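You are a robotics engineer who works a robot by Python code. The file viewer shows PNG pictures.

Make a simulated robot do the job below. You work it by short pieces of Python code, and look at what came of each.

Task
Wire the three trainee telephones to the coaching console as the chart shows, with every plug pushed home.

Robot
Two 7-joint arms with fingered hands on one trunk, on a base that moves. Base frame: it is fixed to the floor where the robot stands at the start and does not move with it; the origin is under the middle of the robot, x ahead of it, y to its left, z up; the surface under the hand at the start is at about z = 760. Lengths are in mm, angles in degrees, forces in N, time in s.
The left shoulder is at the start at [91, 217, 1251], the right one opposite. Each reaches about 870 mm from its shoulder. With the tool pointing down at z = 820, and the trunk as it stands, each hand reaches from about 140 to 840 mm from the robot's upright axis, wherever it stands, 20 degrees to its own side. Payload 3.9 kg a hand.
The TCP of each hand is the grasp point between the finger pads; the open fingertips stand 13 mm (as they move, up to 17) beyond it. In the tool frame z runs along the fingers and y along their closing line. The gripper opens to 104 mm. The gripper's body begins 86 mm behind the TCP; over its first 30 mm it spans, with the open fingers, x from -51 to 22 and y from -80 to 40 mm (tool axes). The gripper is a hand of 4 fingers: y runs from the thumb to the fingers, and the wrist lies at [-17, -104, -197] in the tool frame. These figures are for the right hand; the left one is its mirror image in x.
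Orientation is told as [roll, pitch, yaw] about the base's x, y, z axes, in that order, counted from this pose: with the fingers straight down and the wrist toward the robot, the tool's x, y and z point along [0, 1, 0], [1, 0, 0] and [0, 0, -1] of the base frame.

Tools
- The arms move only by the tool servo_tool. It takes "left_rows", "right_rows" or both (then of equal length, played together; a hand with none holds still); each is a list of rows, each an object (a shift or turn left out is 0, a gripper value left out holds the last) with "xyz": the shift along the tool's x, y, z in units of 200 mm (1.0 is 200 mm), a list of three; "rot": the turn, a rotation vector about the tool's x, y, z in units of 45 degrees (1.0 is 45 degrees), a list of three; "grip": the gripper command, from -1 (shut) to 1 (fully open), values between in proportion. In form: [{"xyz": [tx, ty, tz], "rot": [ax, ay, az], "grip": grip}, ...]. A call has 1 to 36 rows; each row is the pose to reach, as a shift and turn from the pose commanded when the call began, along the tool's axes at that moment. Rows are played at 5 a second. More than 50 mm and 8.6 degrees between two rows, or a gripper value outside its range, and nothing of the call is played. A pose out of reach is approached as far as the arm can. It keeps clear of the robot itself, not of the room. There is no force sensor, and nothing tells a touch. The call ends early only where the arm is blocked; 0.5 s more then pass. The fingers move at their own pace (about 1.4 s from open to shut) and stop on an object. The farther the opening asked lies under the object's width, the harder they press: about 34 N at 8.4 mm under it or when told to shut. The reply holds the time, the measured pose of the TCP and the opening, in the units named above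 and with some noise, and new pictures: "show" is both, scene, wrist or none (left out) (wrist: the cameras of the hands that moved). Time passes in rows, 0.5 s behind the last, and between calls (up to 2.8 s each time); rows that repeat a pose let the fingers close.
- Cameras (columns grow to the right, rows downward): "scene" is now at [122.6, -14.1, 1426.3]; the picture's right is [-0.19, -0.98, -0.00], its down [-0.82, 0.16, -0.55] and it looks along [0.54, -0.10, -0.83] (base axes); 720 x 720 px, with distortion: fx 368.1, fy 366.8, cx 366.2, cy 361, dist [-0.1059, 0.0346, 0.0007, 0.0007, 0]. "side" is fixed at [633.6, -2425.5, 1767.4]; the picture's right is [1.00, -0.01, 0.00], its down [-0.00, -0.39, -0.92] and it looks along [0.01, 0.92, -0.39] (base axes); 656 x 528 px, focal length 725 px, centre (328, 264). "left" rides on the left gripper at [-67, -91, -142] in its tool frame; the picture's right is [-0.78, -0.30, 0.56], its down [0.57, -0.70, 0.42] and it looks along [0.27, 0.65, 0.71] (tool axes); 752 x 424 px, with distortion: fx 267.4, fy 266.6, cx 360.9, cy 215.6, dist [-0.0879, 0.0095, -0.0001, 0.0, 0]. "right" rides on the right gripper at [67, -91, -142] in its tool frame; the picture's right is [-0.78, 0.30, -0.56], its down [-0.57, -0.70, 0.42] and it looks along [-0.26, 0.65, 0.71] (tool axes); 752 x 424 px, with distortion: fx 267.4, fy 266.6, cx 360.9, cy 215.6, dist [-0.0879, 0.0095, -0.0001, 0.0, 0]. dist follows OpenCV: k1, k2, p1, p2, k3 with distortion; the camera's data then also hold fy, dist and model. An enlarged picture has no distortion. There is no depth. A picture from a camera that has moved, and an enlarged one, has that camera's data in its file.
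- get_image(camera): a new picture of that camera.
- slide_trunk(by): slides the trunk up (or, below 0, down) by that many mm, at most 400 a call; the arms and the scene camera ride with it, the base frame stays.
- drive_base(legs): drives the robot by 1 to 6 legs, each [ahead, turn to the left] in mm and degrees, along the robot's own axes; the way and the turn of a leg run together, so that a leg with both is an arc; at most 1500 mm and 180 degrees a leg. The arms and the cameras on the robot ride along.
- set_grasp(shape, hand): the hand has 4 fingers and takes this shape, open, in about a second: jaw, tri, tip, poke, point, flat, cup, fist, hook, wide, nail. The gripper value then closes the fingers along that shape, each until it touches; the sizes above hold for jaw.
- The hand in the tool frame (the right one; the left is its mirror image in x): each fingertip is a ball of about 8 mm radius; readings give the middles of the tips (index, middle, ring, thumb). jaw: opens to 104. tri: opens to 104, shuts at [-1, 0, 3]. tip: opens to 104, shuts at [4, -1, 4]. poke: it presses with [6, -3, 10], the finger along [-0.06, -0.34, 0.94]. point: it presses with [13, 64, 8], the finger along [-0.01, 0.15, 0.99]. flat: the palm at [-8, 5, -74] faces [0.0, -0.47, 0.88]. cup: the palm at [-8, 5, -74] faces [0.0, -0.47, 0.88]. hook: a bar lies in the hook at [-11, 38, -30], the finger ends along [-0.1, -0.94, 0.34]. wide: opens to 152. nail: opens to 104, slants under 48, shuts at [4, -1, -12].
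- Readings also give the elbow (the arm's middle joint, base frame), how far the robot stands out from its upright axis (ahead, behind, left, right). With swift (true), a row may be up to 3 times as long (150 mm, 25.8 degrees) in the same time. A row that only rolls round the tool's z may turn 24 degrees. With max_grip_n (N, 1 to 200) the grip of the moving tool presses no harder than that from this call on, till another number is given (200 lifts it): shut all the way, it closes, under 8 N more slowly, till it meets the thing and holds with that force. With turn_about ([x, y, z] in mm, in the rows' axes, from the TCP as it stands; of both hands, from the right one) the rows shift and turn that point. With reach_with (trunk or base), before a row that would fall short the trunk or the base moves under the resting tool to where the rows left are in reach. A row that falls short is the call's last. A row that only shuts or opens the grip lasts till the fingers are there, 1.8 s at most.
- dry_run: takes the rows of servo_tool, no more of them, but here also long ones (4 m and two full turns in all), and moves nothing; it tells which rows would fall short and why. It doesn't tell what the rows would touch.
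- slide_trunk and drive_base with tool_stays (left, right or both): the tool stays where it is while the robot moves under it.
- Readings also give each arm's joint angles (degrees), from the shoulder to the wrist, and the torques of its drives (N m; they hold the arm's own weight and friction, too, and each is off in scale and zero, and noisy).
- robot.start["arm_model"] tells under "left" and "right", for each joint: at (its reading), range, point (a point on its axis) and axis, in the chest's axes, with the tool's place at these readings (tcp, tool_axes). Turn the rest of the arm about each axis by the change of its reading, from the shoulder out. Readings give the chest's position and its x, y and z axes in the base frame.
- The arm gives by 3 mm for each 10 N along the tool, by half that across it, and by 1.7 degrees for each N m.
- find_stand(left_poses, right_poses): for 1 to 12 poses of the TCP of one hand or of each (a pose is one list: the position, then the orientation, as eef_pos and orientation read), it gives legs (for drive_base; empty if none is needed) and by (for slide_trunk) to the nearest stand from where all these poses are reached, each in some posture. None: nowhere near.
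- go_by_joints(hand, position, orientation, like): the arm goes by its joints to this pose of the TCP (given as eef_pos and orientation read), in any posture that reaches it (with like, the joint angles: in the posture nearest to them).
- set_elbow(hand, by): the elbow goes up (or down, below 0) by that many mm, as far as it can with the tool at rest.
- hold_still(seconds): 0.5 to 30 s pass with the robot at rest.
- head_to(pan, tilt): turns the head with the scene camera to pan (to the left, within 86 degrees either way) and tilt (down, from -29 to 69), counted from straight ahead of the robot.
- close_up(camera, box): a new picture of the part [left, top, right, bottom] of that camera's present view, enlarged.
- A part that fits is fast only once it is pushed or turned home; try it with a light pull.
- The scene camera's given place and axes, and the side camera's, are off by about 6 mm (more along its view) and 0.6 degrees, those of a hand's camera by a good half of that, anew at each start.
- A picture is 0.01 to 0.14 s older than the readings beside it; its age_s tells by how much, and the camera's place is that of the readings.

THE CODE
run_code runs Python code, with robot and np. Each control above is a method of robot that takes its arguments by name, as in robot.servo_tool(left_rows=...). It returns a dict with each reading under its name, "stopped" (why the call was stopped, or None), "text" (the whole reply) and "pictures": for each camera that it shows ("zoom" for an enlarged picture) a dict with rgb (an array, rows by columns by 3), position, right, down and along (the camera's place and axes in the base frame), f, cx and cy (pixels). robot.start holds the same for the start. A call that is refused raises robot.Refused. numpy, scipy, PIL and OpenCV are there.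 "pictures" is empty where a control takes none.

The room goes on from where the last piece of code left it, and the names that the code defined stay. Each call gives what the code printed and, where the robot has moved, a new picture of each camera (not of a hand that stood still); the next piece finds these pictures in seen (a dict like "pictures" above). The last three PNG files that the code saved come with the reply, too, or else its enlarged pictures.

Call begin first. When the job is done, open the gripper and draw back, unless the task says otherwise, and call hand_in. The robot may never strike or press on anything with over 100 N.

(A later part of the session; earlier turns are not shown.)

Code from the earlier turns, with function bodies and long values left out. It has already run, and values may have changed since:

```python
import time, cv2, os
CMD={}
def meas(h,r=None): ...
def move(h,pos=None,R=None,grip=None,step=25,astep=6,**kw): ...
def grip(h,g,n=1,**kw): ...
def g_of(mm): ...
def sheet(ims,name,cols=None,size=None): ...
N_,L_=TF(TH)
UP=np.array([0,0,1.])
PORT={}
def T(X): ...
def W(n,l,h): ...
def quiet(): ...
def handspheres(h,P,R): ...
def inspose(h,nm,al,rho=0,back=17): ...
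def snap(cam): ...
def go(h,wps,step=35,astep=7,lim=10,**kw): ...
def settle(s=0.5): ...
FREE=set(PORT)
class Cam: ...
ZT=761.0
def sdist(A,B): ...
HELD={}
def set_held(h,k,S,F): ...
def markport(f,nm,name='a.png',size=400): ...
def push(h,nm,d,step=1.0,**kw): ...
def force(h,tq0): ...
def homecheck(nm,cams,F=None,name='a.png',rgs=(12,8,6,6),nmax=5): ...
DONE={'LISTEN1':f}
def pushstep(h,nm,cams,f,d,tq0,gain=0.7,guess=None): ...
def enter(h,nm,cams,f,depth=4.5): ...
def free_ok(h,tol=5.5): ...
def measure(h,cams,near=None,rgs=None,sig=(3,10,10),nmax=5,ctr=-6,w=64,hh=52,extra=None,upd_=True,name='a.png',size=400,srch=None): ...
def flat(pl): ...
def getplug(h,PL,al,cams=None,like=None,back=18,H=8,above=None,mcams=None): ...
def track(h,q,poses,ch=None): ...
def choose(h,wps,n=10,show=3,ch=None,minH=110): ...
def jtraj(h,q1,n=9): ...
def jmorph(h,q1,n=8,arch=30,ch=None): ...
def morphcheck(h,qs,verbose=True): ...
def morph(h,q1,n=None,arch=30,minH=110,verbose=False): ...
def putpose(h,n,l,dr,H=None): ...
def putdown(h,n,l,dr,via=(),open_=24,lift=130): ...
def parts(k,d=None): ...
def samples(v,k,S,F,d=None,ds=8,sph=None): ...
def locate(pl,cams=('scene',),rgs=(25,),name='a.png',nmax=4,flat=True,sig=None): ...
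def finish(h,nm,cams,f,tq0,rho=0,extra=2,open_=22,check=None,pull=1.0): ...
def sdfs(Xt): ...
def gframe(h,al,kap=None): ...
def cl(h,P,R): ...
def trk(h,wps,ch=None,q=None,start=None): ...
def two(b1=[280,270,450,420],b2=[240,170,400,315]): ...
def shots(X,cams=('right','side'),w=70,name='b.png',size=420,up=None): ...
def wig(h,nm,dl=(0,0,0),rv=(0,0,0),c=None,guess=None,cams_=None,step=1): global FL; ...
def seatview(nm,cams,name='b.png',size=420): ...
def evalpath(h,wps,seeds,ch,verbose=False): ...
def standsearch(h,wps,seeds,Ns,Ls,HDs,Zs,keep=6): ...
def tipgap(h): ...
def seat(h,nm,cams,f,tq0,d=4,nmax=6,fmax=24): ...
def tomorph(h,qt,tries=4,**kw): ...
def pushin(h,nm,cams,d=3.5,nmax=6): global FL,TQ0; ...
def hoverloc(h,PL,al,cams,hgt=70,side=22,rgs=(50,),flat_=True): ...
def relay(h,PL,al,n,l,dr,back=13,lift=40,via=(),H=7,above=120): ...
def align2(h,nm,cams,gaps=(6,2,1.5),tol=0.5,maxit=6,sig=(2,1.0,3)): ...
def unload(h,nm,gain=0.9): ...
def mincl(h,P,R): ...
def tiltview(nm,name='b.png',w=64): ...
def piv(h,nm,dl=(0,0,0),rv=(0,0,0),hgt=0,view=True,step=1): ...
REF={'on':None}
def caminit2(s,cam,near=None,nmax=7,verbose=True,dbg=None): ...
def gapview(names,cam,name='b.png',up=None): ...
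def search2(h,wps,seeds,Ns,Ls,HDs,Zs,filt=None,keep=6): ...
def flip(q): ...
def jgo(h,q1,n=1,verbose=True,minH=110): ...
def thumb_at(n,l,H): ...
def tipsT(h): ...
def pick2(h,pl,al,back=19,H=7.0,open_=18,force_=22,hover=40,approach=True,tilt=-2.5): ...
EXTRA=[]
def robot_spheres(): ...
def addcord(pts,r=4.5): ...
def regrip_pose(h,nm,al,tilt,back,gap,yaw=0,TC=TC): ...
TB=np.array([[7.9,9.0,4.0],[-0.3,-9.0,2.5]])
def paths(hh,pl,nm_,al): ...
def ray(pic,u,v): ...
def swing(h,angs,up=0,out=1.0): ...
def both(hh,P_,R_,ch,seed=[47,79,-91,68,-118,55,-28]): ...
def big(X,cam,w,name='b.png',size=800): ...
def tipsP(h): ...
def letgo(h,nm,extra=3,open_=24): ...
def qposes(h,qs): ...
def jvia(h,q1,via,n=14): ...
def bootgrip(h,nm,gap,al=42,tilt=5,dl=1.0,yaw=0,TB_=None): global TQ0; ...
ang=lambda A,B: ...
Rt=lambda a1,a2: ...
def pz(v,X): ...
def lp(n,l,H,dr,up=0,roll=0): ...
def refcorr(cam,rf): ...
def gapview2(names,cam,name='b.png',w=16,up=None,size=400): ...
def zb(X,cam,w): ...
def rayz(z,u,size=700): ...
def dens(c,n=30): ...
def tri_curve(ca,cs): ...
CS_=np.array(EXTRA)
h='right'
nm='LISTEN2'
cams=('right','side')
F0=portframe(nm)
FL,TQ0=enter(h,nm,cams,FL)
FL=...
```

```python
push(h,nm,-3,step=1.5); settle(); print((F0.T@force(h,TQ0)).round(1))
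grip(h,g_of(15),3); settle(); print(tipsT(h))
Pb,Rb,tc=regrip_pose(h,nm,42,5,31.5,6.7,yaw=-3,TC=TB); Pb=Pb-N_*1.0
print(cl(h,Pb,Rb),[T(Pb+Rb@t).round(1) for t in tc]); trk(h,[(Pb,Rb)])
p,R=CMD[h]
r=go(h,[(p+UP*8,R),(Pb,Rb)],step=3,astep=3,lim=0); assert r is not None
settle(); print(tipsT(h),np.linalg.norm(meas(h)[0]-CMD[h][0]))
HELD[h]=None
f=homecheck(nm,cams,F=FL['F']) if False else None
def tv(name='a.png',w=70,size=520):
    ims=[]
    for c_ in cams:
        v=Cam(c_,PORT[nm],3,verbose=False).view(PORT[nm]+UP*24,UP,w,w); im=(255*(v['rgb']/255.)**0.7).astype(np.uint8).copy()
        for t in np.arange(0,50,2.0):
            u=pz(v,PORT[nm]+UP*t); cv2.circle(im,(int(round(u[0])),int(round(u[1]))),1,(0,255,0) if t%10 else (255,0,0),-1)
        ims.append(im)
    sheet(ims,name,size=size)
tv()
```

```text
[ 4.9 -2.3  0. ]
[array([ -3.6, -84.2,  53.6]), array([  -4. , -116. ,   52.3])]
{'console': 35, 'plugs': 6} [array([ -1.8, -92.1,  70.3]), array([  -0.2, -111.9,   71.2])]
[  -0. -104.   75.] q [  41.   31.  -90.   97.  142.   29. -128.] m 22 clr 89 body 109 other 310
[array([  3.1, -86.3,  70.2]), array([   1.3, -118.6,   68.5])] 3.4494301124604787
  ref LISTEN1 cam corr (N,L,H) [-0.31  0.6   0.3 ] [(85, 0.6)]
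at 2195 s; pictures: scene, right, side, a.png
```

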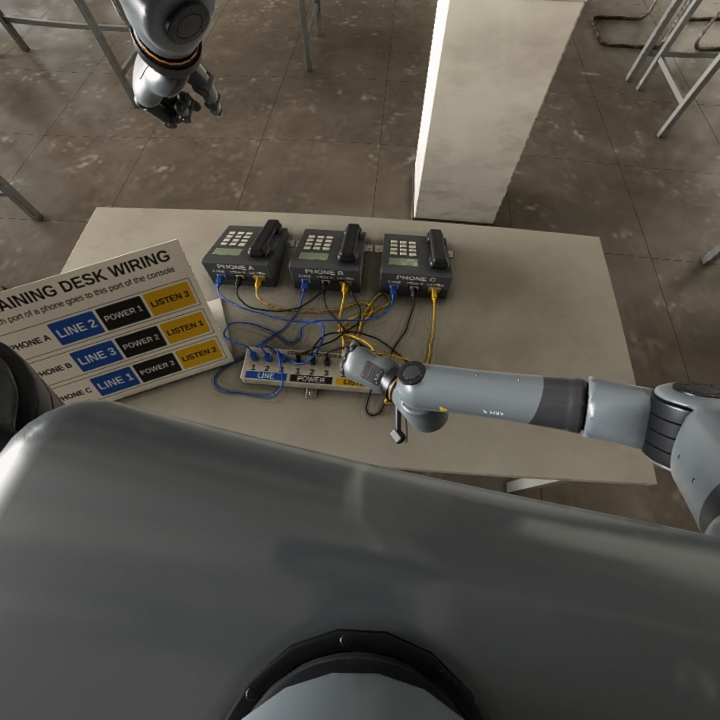

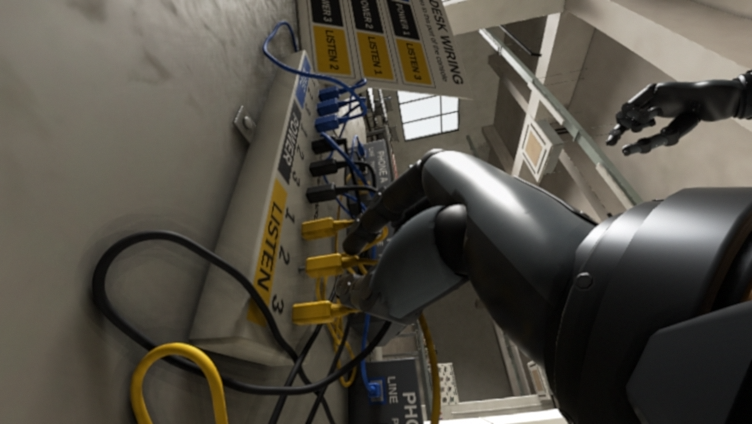

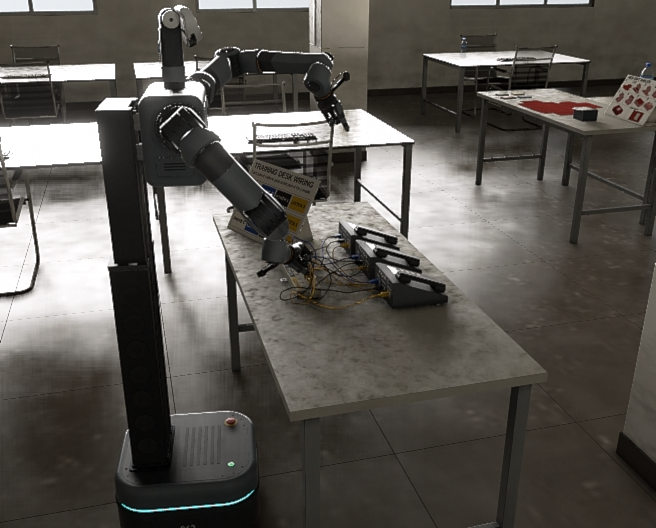

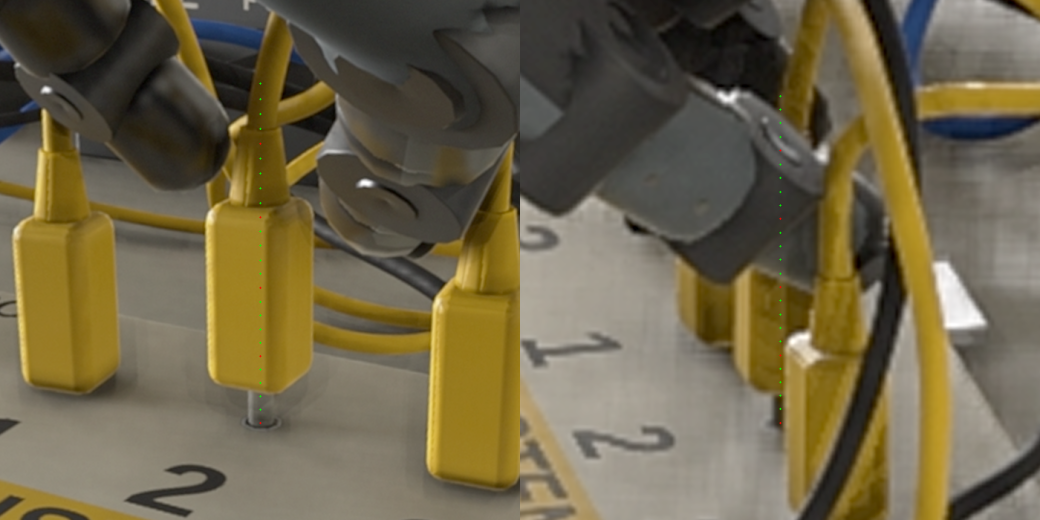

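```python
p,R=CMD[h]; move(h,p-N_*2.5+UP*1.3,R,step=1.5); settle(); print(tipsT(h))
TQ0=np.mean([settle()[h+'_joint torques'] for i in range(2)],0)
grip(h,-1,3,max_grip_n=10); settle(); print(tipsT(h),tipgap(h),(F0.T@force(h,TQ0)).round(1))
tv()
```

```text
[array([ -0.1, -85.7,  71.5]), array([  -1.9, -118. ,   69.8])]
[array([ -2.3, -95.2,  69.7]), array([  -0.9, -111.8,   70.9])] 0.7251307917158023 [ 1.7 -1.4 -1.9]
  ref LISTEN1 cam corr (N,L,H) [ 0.27 -0.2   0.3 ] [(86, 0.5)]
at 2199 s; pictures: scene, right, side, a.png
```

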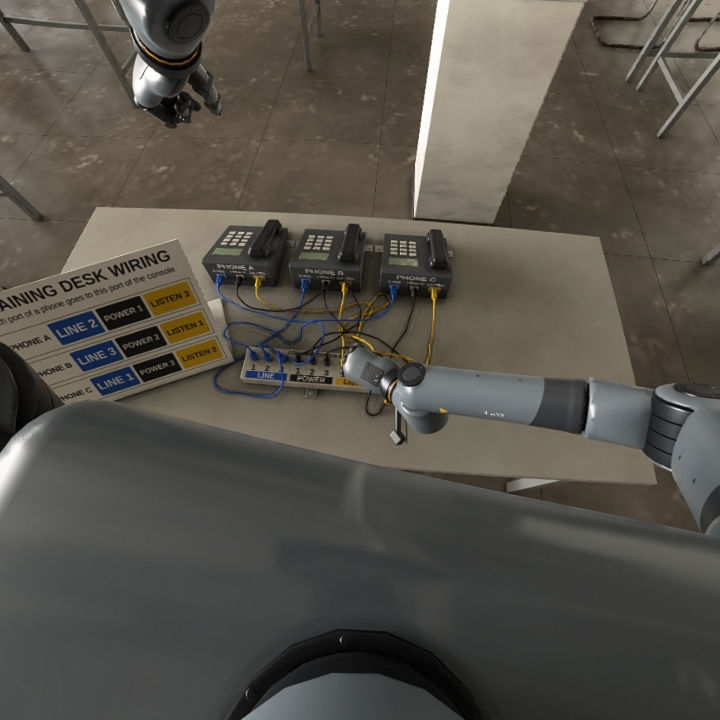

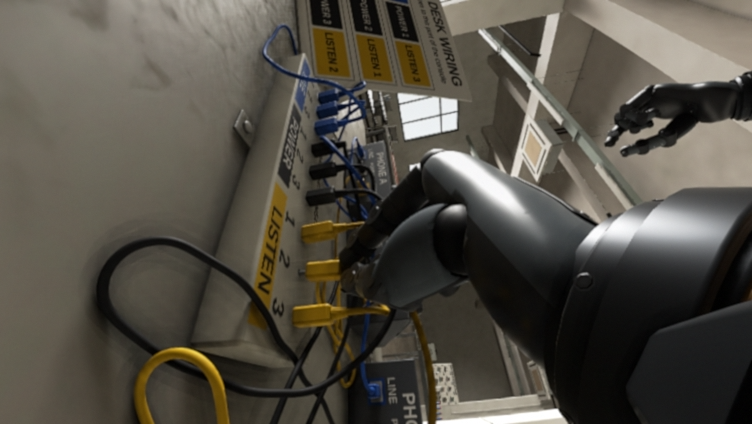

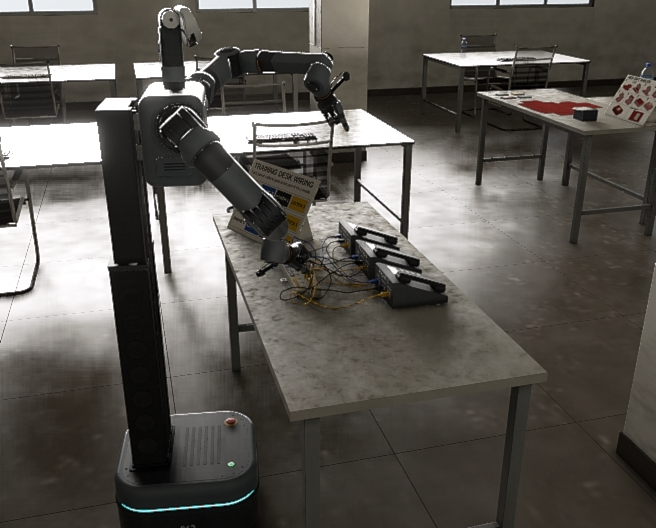

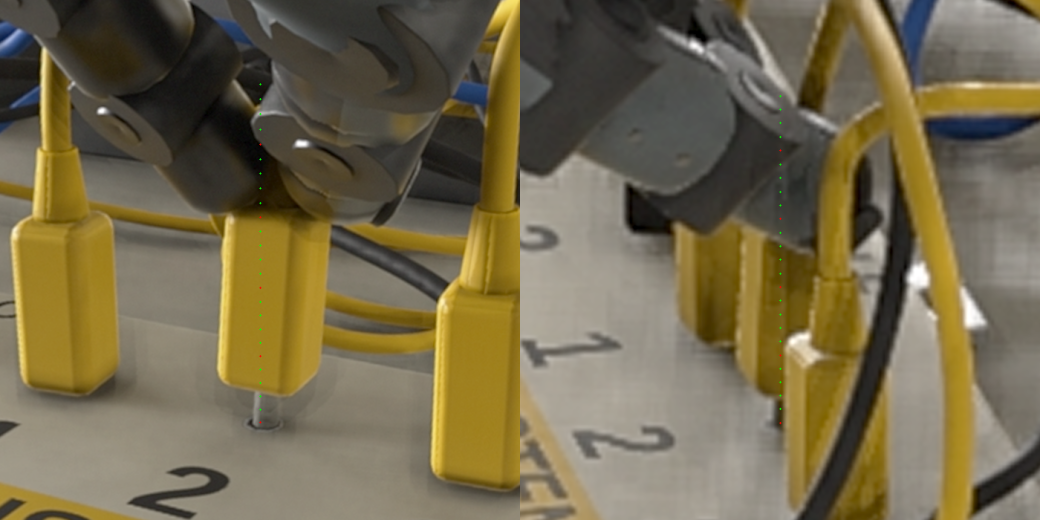

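```python
grip(h,g_of(13),2)
p,R=CMD[h]; move(h,p+N_*1.4+L_*1.6+UP*0.5,R,step=1.5); settle(); print(tipsT(h))
TQ0=np.mean([settle()[h+'_joint torques'] for i in range(2)],0)
grip(h,-1,3,max_grip_n=10); settle(); print(tipsT(h),tipgap(h),(F0.T@force(h,TQ0)).round(1))
tv()
```

```text
[array([ -0. , -87.1,  71.4]), array([  -0.7, -117.1,   69.4])]
[array([ -1.2, -95.8,  68.9]), array([   2.5, -113. ,   70.4])] 1.6346250314544548 [ 1.3  0.1 -2.3]
  ref LISTEN1 cam corr (N,L,H) [0.02 0.5  0.88] [(85, 0.6)]
at 2205 s; pictures: scene, side, a.png
```

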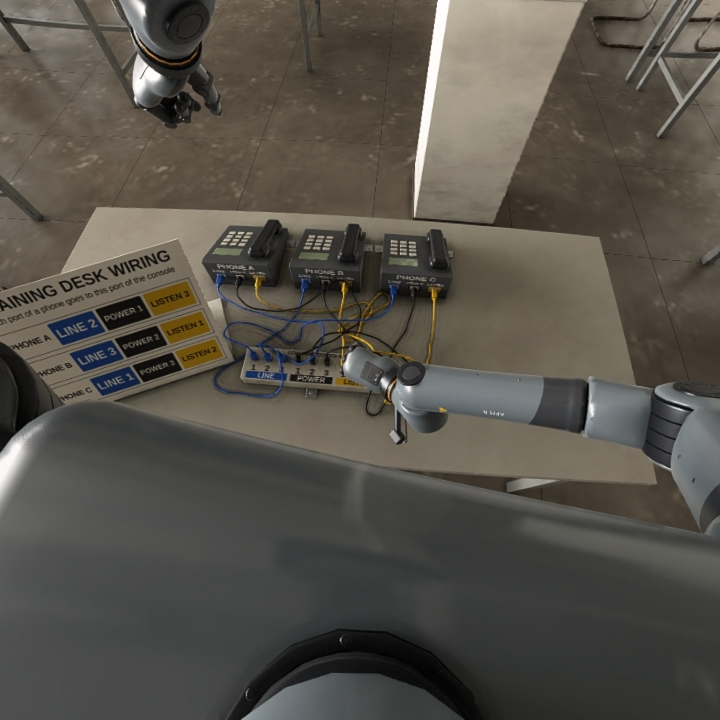

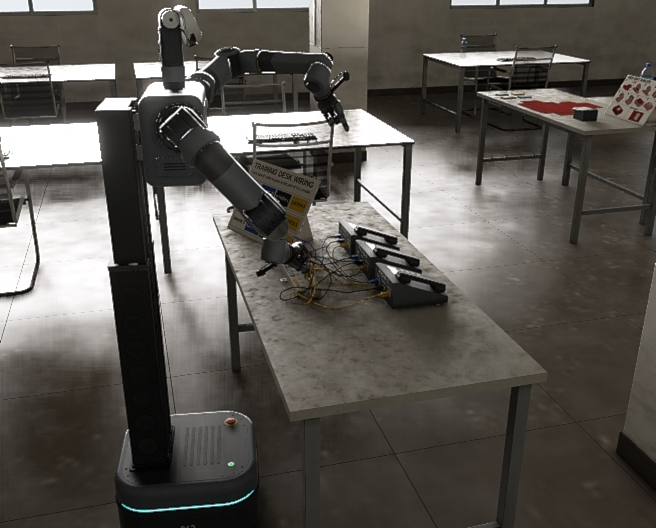

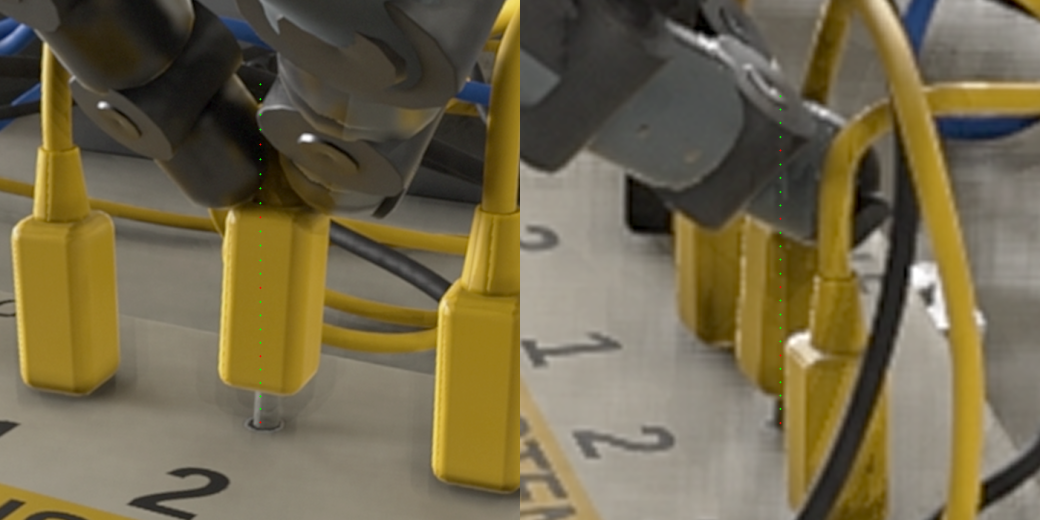

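```python
set_held(h,'LISTEN',PORT[nm]+UP*6.7,FL['F'])
FL=wig(h,nm,dl=(-1,2.3,-1),guess=6.7)
for i in range(3):
    FL=pushstep(h,nm,cams,FL,2.5,TQ0,gain=0.5); print(tipsT(h),round(tipgap(h),1))
    a_=F0.T@FL['F'][:,0]
    if FL['gap']<0.8 or FL['force'][0]>16 or np.degrees(np.arccos(min(1,a_[0])))>6: break
tv('b.png')
```

```text
F [ 3.6 -0.9 -0.1] | LISTEN2 tip depth 7.56  lateral -0.55 -0.21  tilt 2.7 -0.2 roll -6.5  shoulder gap 5.93 | lag 0.2 tcp off [ 1.7 -2.8 -0.3] tips [[6.8, 5.3, 4.7], [-2.3, -9.8, 4.3]] 0.0 [(76, 0.2), (31, 0.4)] {'console': 34, 'plugs': 5}
push 2.5 lat [ 0.5 -0. ] F [ 6.3 -1.2 -0.1] | LISTEN2 tip depth 7.84  lateral -0.24 -0.26  tilt 3.5 -1.7 roll -13.5  shoulder gap 5.63 | lag 2.4 tcp off [-1.3 -2.3 -0.1] tips [[7.0, 4.3, 4.7], [-3.8, -10.5, 2.7]] 0.0 [(76, 0.2), (34, 0.4)]
[array([ -1.8, -93. ,  68.5]), array([   2. , -110.6,   72.3])] 2.4
push 2.5 lat [ 0.6 -0.3] F [ 7.6 -0.4 -1.3] | LISTEN2 tip depth 9.01  lateral -0.16 -0.39  tilt 2.9 -1.8 roll -21.6  shoulder gap 4.47 | lag 3.8 tcp off [-2.3 -2.  -1.7] tips [[7.0, 4.3, 4.7], [-2.7, -9.1, 3.1]] 0.0 [(74, 0.4), (34, 0.3)]
[array([ -2.8, -94.9,  67.1]), array([   0.8, -110.8,   70.2])] 0.6
push 2.5 lat [ 0.5 -0.3] F [11.1 -0.9 -1.1] | LISTEN2 tip depth 9.95  lateral -0.66 -0.26  tilt 1.2 -2.1 roll -23.1  shoulder gap 3.54 | lag 5.3 tcp off [-3.4 -0.4  0.7] tips [[7.1, 4.9, 4.9], [-4.0, -9.4, 2.9]] 0.0 [(73, 0.4), (32, 0.0)]
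[array([ -4.8, -92.1,  65.6]), array([  -0.6, -109.4,   69.6])] 2.2
  ref LISTEN1 cam corr (N,L,H) [0.16 0.16 0.68] [(81, 0.7)]
at 2212 s; pictures: scene, right, side, a.png, b.png
```

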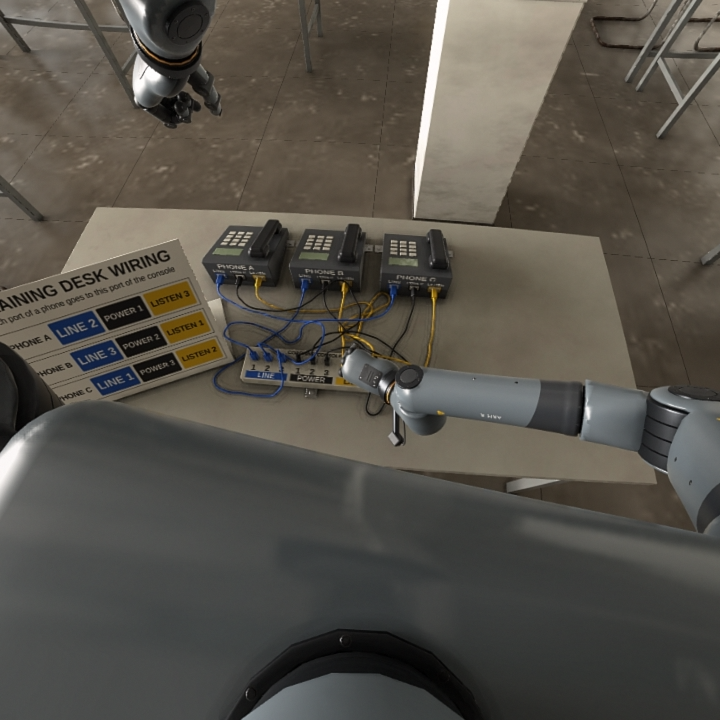

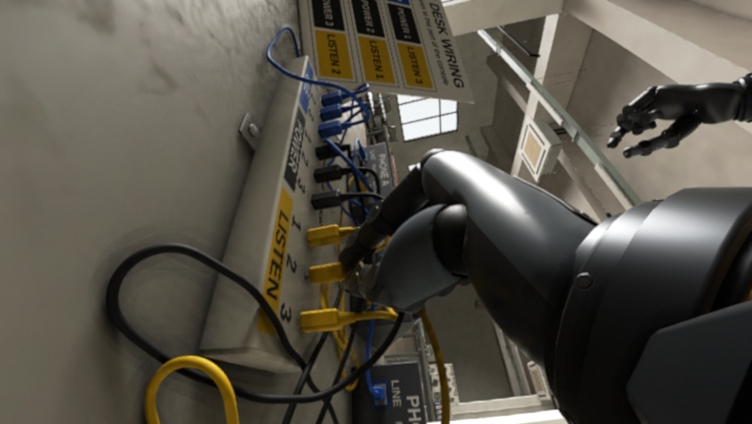

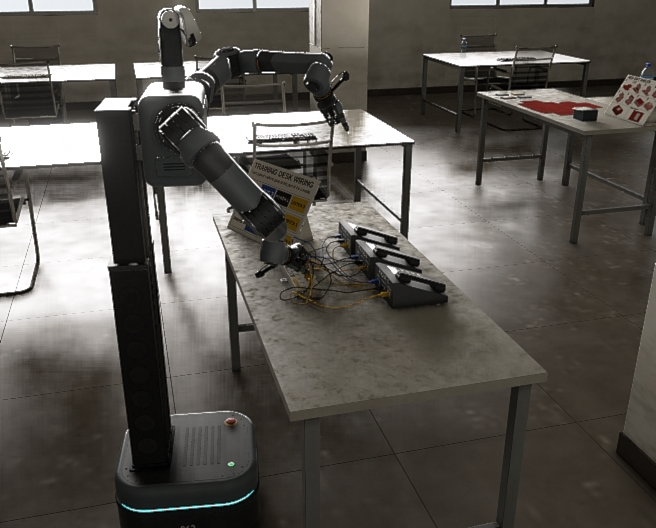

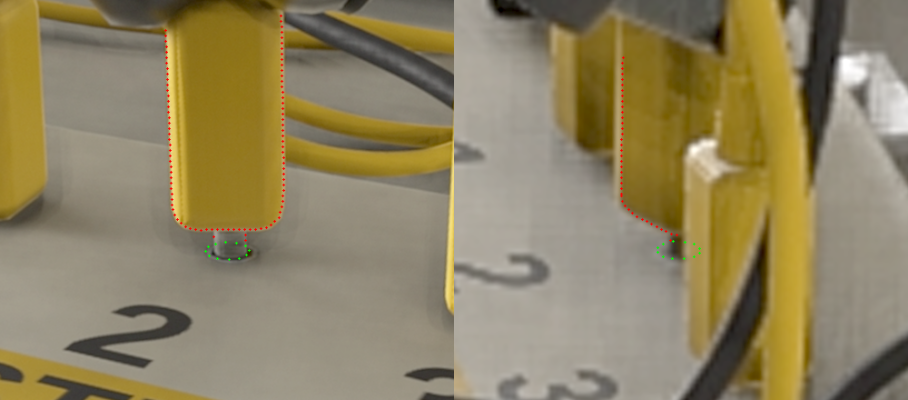

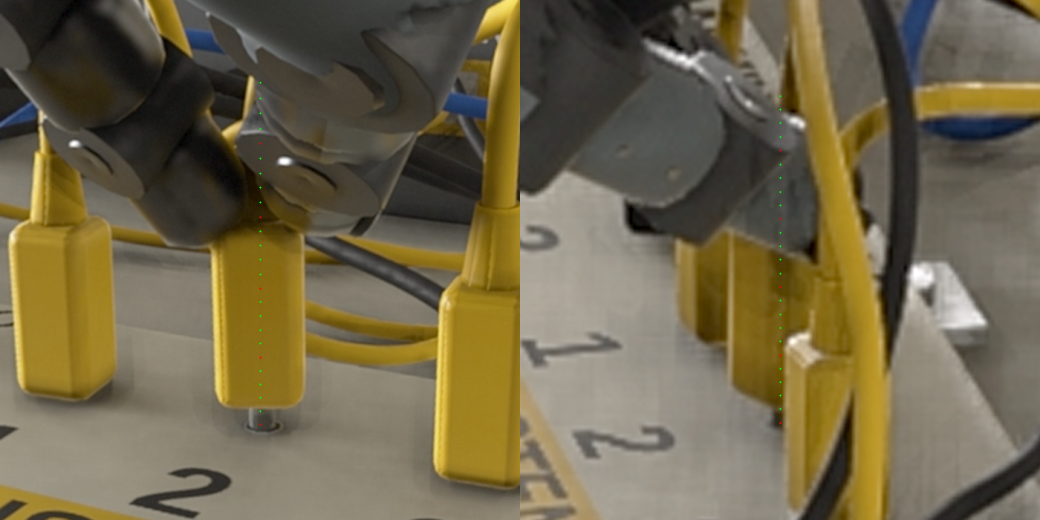

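```python
for i in range(3):
    p,R=CMD[h]; move(h,p+N_*0.5,R,step=1)
    FL=pushstep(h,nm,cams,FL,2.0,TQ0,gain=0.0); print(tipsT(h),round(tipgap(h),1))
    a_=F0.T@FL['F'][:,0]
    if FL['gap']<0.8 or FL['force'][0]>17 or np.degrees(np.arccos(min(1,a_[0])))>6: break
tv('b.png')
```

```text
push 2.0 lat [ 0. -0.] F [ 8.4 -0.6 -1.1] | LISTEN2 tip depth 13.06  lateral -0.46 -0.51  tilt 1.4 -1.9 roll -22.5  shoulder gap 0.43 | lag 4.2 tcp off [-2.4 -1.  -0.6] tips [[7.1, 4.9, 4.9], [-4.0, -9.4, 2.9]] 0.0 [(69, 0.4), (29, 0.1)]
[array([ -3.7, -93.5,  62.6]), array([   0.5, -110.7,   66.6])] 2.2
  ref LISTEN1 cam corr (N,L,H) [ 0.05 -0.1  -0.05] [(93, 0.6)]
at 2214 s; pictures: scene, side, a.png, b.png
```

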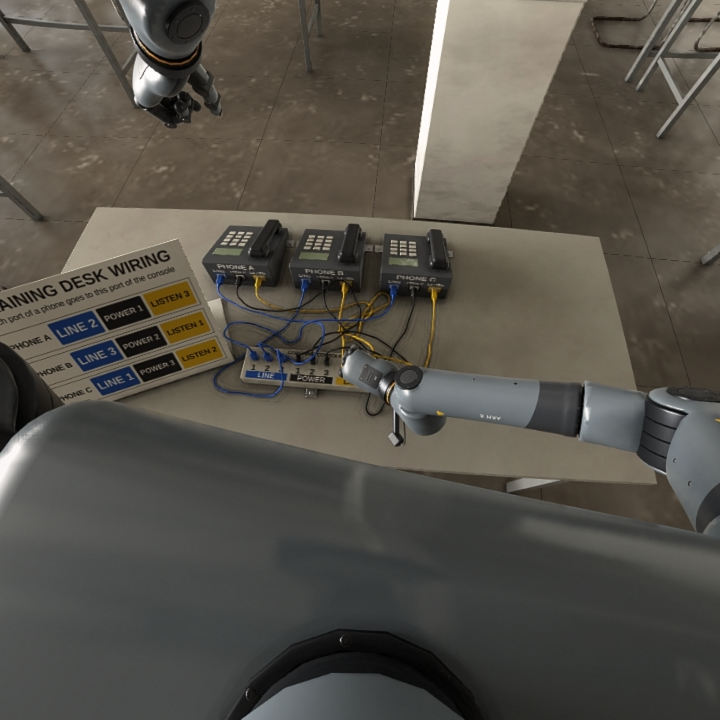

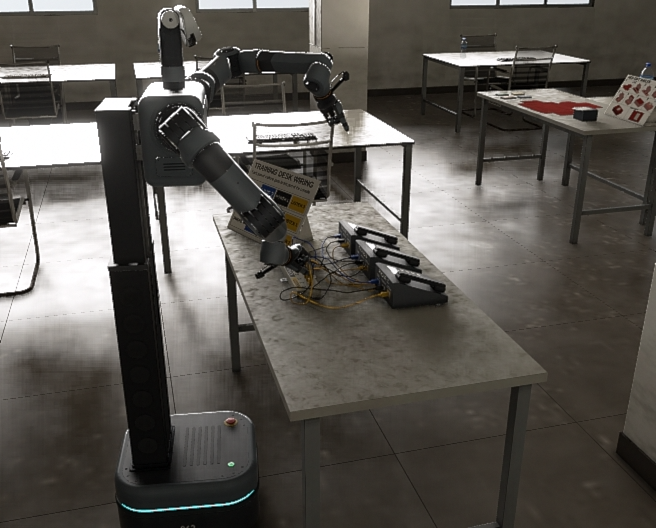

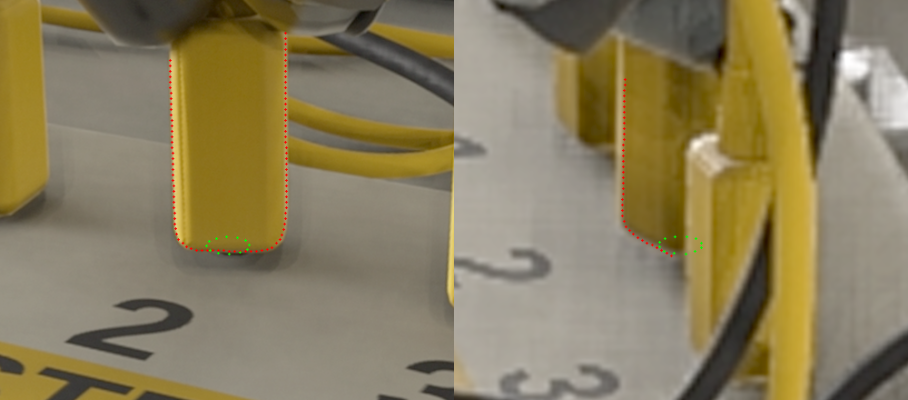

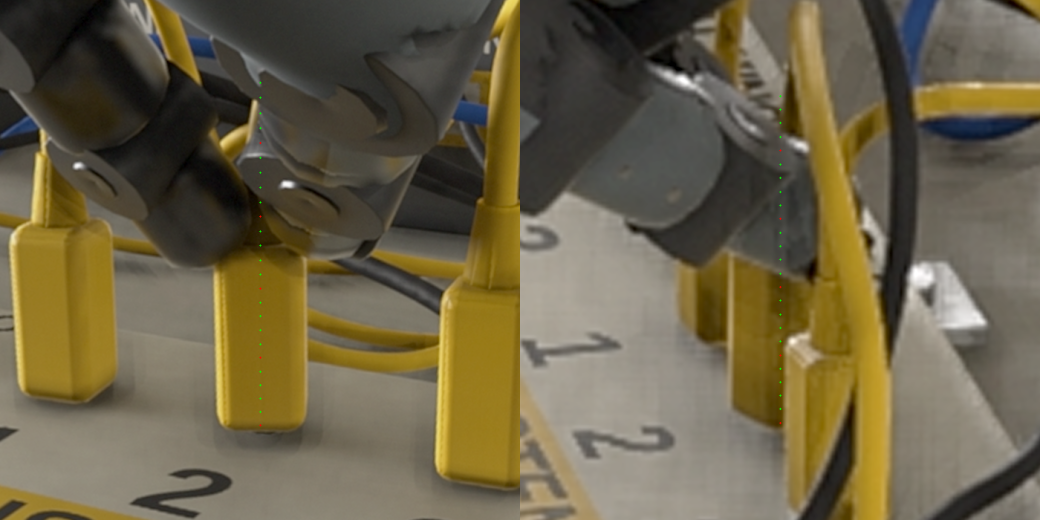

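```python
for i in range(4):
    p,R=CMD[h]; move(h,p+N_*0.3,R,step=1)
    FL=pushstep(h,nm,cams,FL,1.5,TQ0,gain=0.0,guess=0); print(tipsT(h),round(tipgap(h),1))
    a_=F0.T@FL['F'][:,0]
    if FL['force'][0]>14 or np.degrees(np.arccos(min(1,a_[0])))>6: break
tv('b.png')
```

```text
push 1.5 lat [ 0. -0.] F [ 9.7 -0.9 -0.8] | LISTEN2 tip depth 13.78  lateral -0.78 -0.51  tilt 0.7 -2.1 roll -22.0  shoulder gap -0.29 | lag 5.0 tcp off [-2.2 -1.  -0.2] tips [[7.1, 4.9, 4.9], [-4.0, -9.4, 2.9]] 0.0 [(55, 0.3), (21, 0.1)]
[array([ -3.4, -93. ,  60.9]), array([   0.9, -110.3,   64.9])] 2.2
push 1.5 lat [ 0. -0.] F [11.6 -1.6  0. ] | LISTEN2 tip depth 13.99  lateral -0.82 -0.08  tilt 0.8 -1.8 roll -23.4  shoulder gap -0.50 | lag 6.3 tcp off [-4.3 -1.   0.9] tips [[7.1, 4.9, 4.9], [-4.0, -9.4, 2.9]] 0.0 [(57, 0.2), (22, 0.0)]
[array([ -3.1, -91.9,  61.5]), array([   1.1, -109.2,   65.5])] 2.2
push 1.5 lat [ 0. -0.] F [14.8 -2.2  0.9] | LISTEN2 tip depth 14.56  lateral -0.76 -0.41  tilt 0.8 -2.2 roll -21.7  shoulder gap -1.07 | lag 7.2 tcp off [-5.5 -0.6  1.2] tips [[6.8, 5.2, 4.6], [-4.0, -9.4, 2.9]] 0.0 [(55, 0.3), (21, 0.1)]
[array([ -3.1, -91.4,  61.7]), array([   1. , -108.9,   65.2])] 2.2
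  ref LISTEN1 cam corr (N,L,H) [-0.38  0.42 -0.25] [(88, 0.5)]
at 2219 s; pictures: scene, side, a.png, b.png
```

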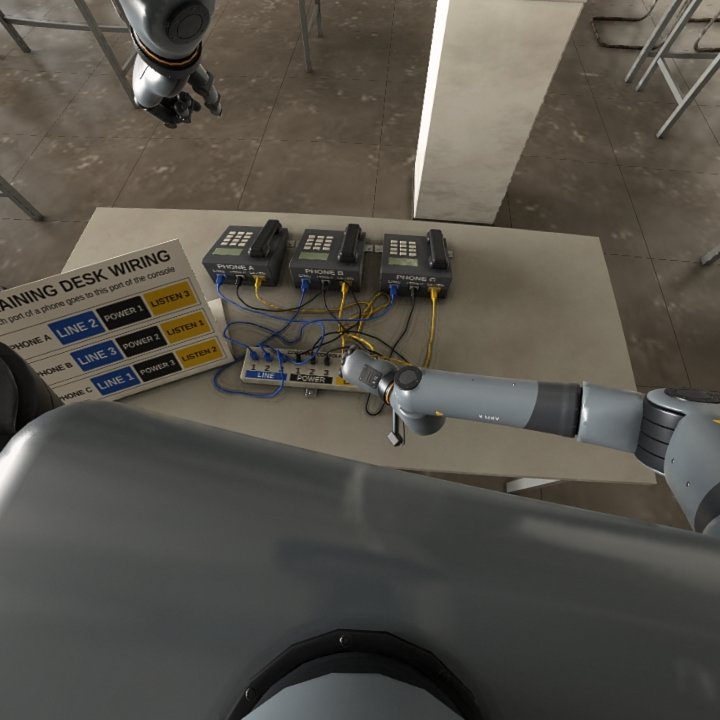

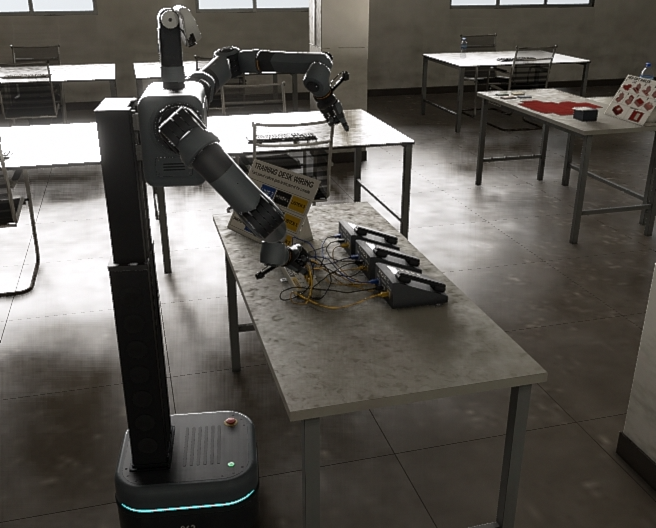

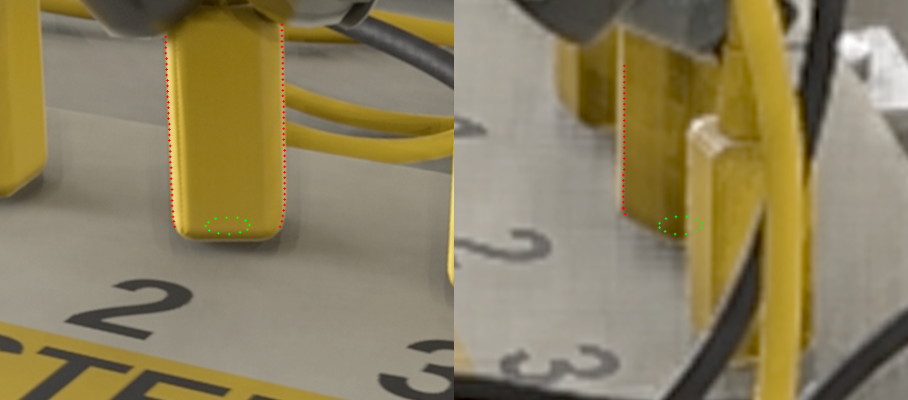

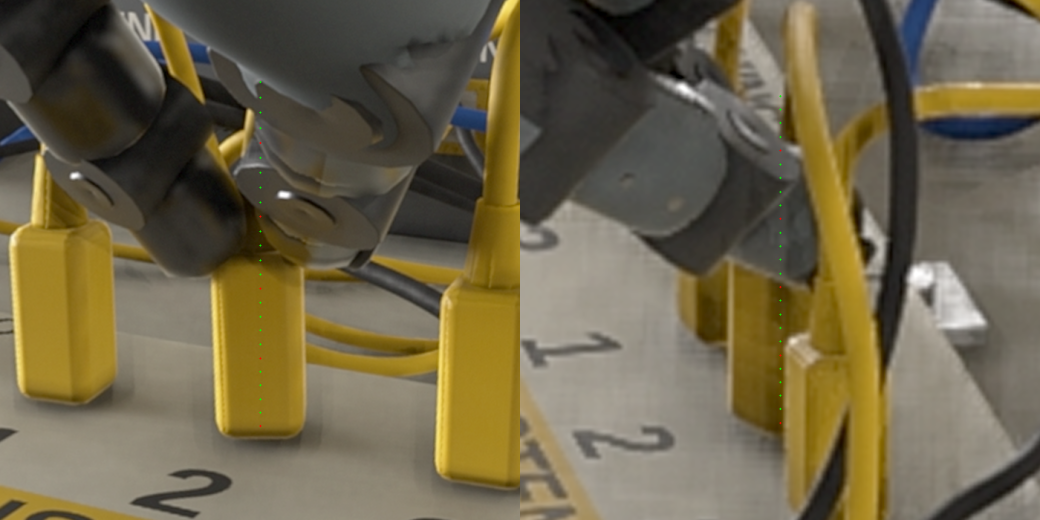

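```python
push(h,nm,-7,step=1.5); settle(); print((F0.T@force(h,TQ0)).round(1))
grip(h,g_of(13),3); HELD[h]=None; FREE.discard(nm)
p,R=CMD[h]; r=move(h,p-N_*15+UP*3-L_*2,R,step=3); r=move(h,p-N_*50+UP*6-L_*8,R,step=6); settle()
f=homecheck(nm,cams,F=FL['F']); DONE[nm]=f
big(W(-10,-130,70),'side',140,'b.png',size=560)
```

```text
[ 2.8 -2.6  1. ]
  ref LISTEN1 cam corr (N,L,H) [-0.02 -0.56 -1.03] [(72, 0.8)]
LISTEN2 tip depth 14.18  lateral -0.68 -0.28  tilt 0.6 -1.1 roll -21.1  shoulder gap -0.68
[(24, 0.2), (58, 0.1)]
at 2226 s; pictures: scene, right, side, a.png, b.png
```

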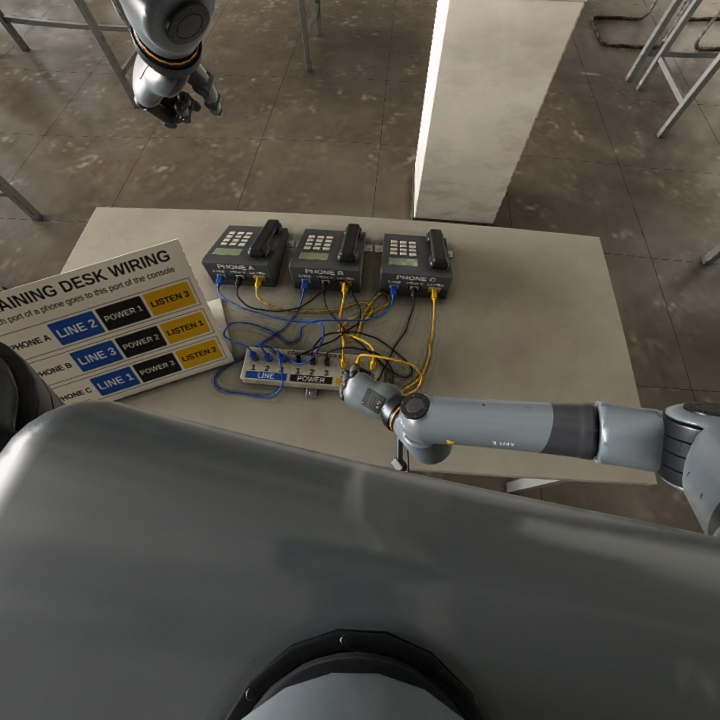

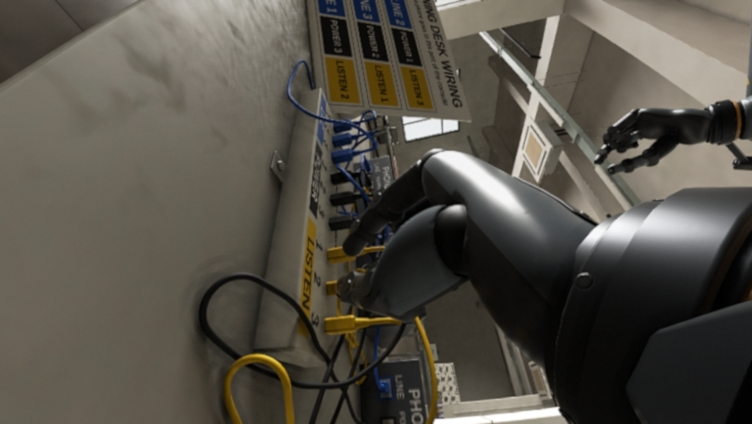

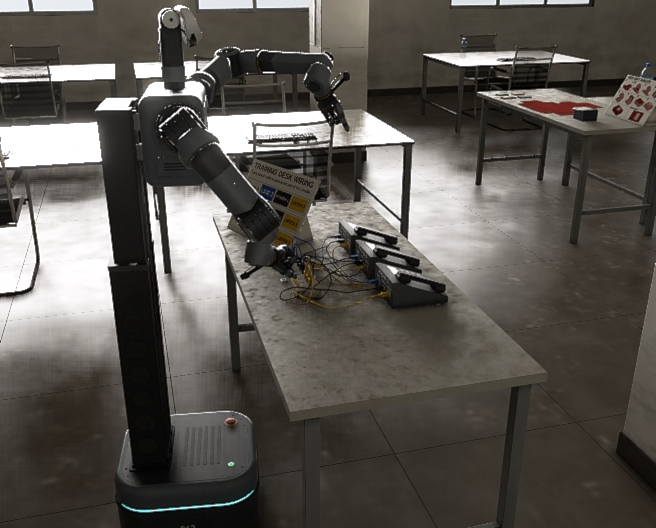

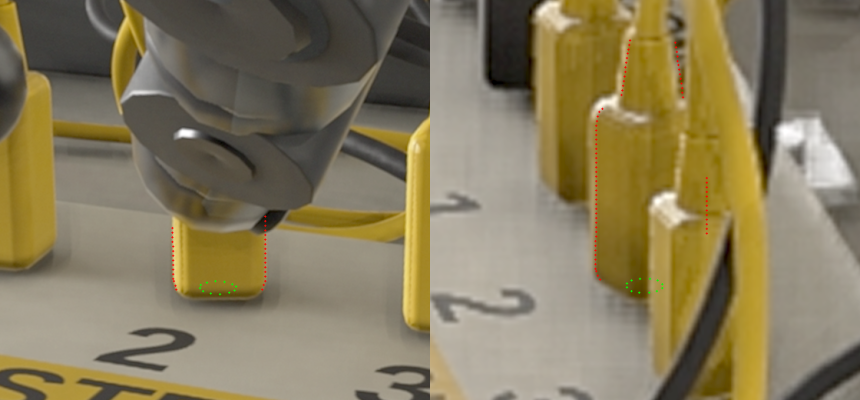

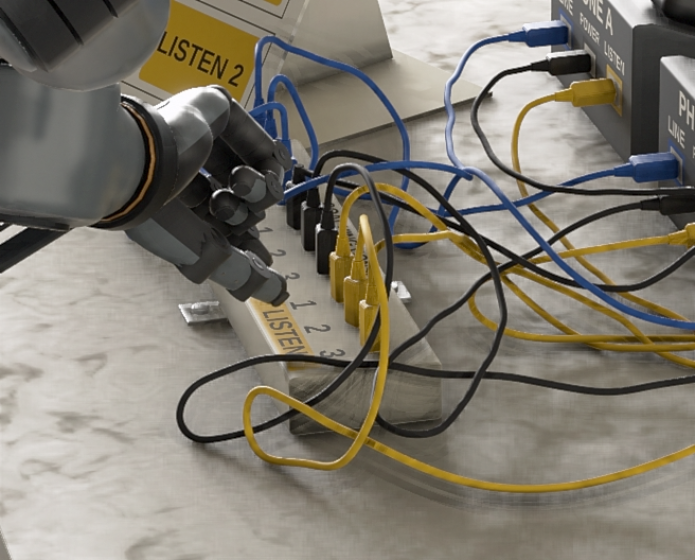

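```python
EXTRA.clear(); REF['on']=None
camoff=meas(h)[1].T@(snap('right')['position']-meas(h)[0]); print(camoff.round(1))
def campose(al,rho,n,l,Hc):
    P_,R_=inspose(h,'LISTEN2',al,rho); X=W(n,l,0); X[2]=ZT+Hc-(R_@camoff)[2]; return X,R_
for al in (66,75,85):
    for l in (-90,10):
        P_,R_=campose(al,0,-105,l,36); print(al,l,T(P_).round(),T(P_+R_@camoff).round(),cl(h,P_,R_),'cord %.0f'%sdist(handspheres(h,P_,R_),CS_))
p,R=CMD[h]
w=[(p+UP*25-N_*30,R),(campose(75,0,-105,-70,60)),campose(75,0,-105,-70,36)]
trk(h,w); quiet()
```

```text
[  64.5  -92.3 -146.4]
66 -90 [-105.  -90.   59.] [-275. -158.   36.] {'table': 47} cord 43
66 10 [-105.   10.   59.] [-275.  -58.   36.] {'table': 47} cord 112
75 -90 [-105.  -90.   85.] [-270. -158.   36.] {'table': 48} cord 60
75 10 [-105.   10.   85.] [-270.  -58.   36.] {'table': 48} cord 111
85 -90 [-105.  -90.  113.] [-259. -158.   36.] {'table': 37} cord 80
85 10 [-105.   10.  113.] [-259.  -58.   36.] {'table': 37} cord 112
[ -83. -108.  100.] q [  38.   38.  -95.  113.  141.   40. -132.] m 23 clr 153 body 87 other 310
[-105.  -70.  109.] q [  23.   23. -102.   98.   97.   61. -135.] m 32 clr 108 body 62 other 311
[-105.  -70.   85.] q [  22.   21. -103.   91.   95.   62. -131.] m 41 clr 89 body 77 other 311
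at 2226 s; pictures: n.png
```

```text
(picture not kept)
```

```python
w=[(p+UP*25-N_*30,R),campose(72,0,-95,-40,60),campose(72,0,-95,-20,35.5)]
r=go(h,w,step=15,astep=5); assert r is not None
settle(); print(T(snap('right')['position']).round(1))
gapview2(['LISTEN1','LISTEN2','LISTEN3'],'right','a.png',w=24)
gapview2(['POWER1','POWER2','POWER3'],'right','b.png',w=24)
gapview2(['LINE1','LINE2','LINE3'],'right','c.png',w=26)
```

```text
[-259.1  -88.5   34.8]
at 2229 s; pictures: scene, right, side, a.png, b.png, c.png
```

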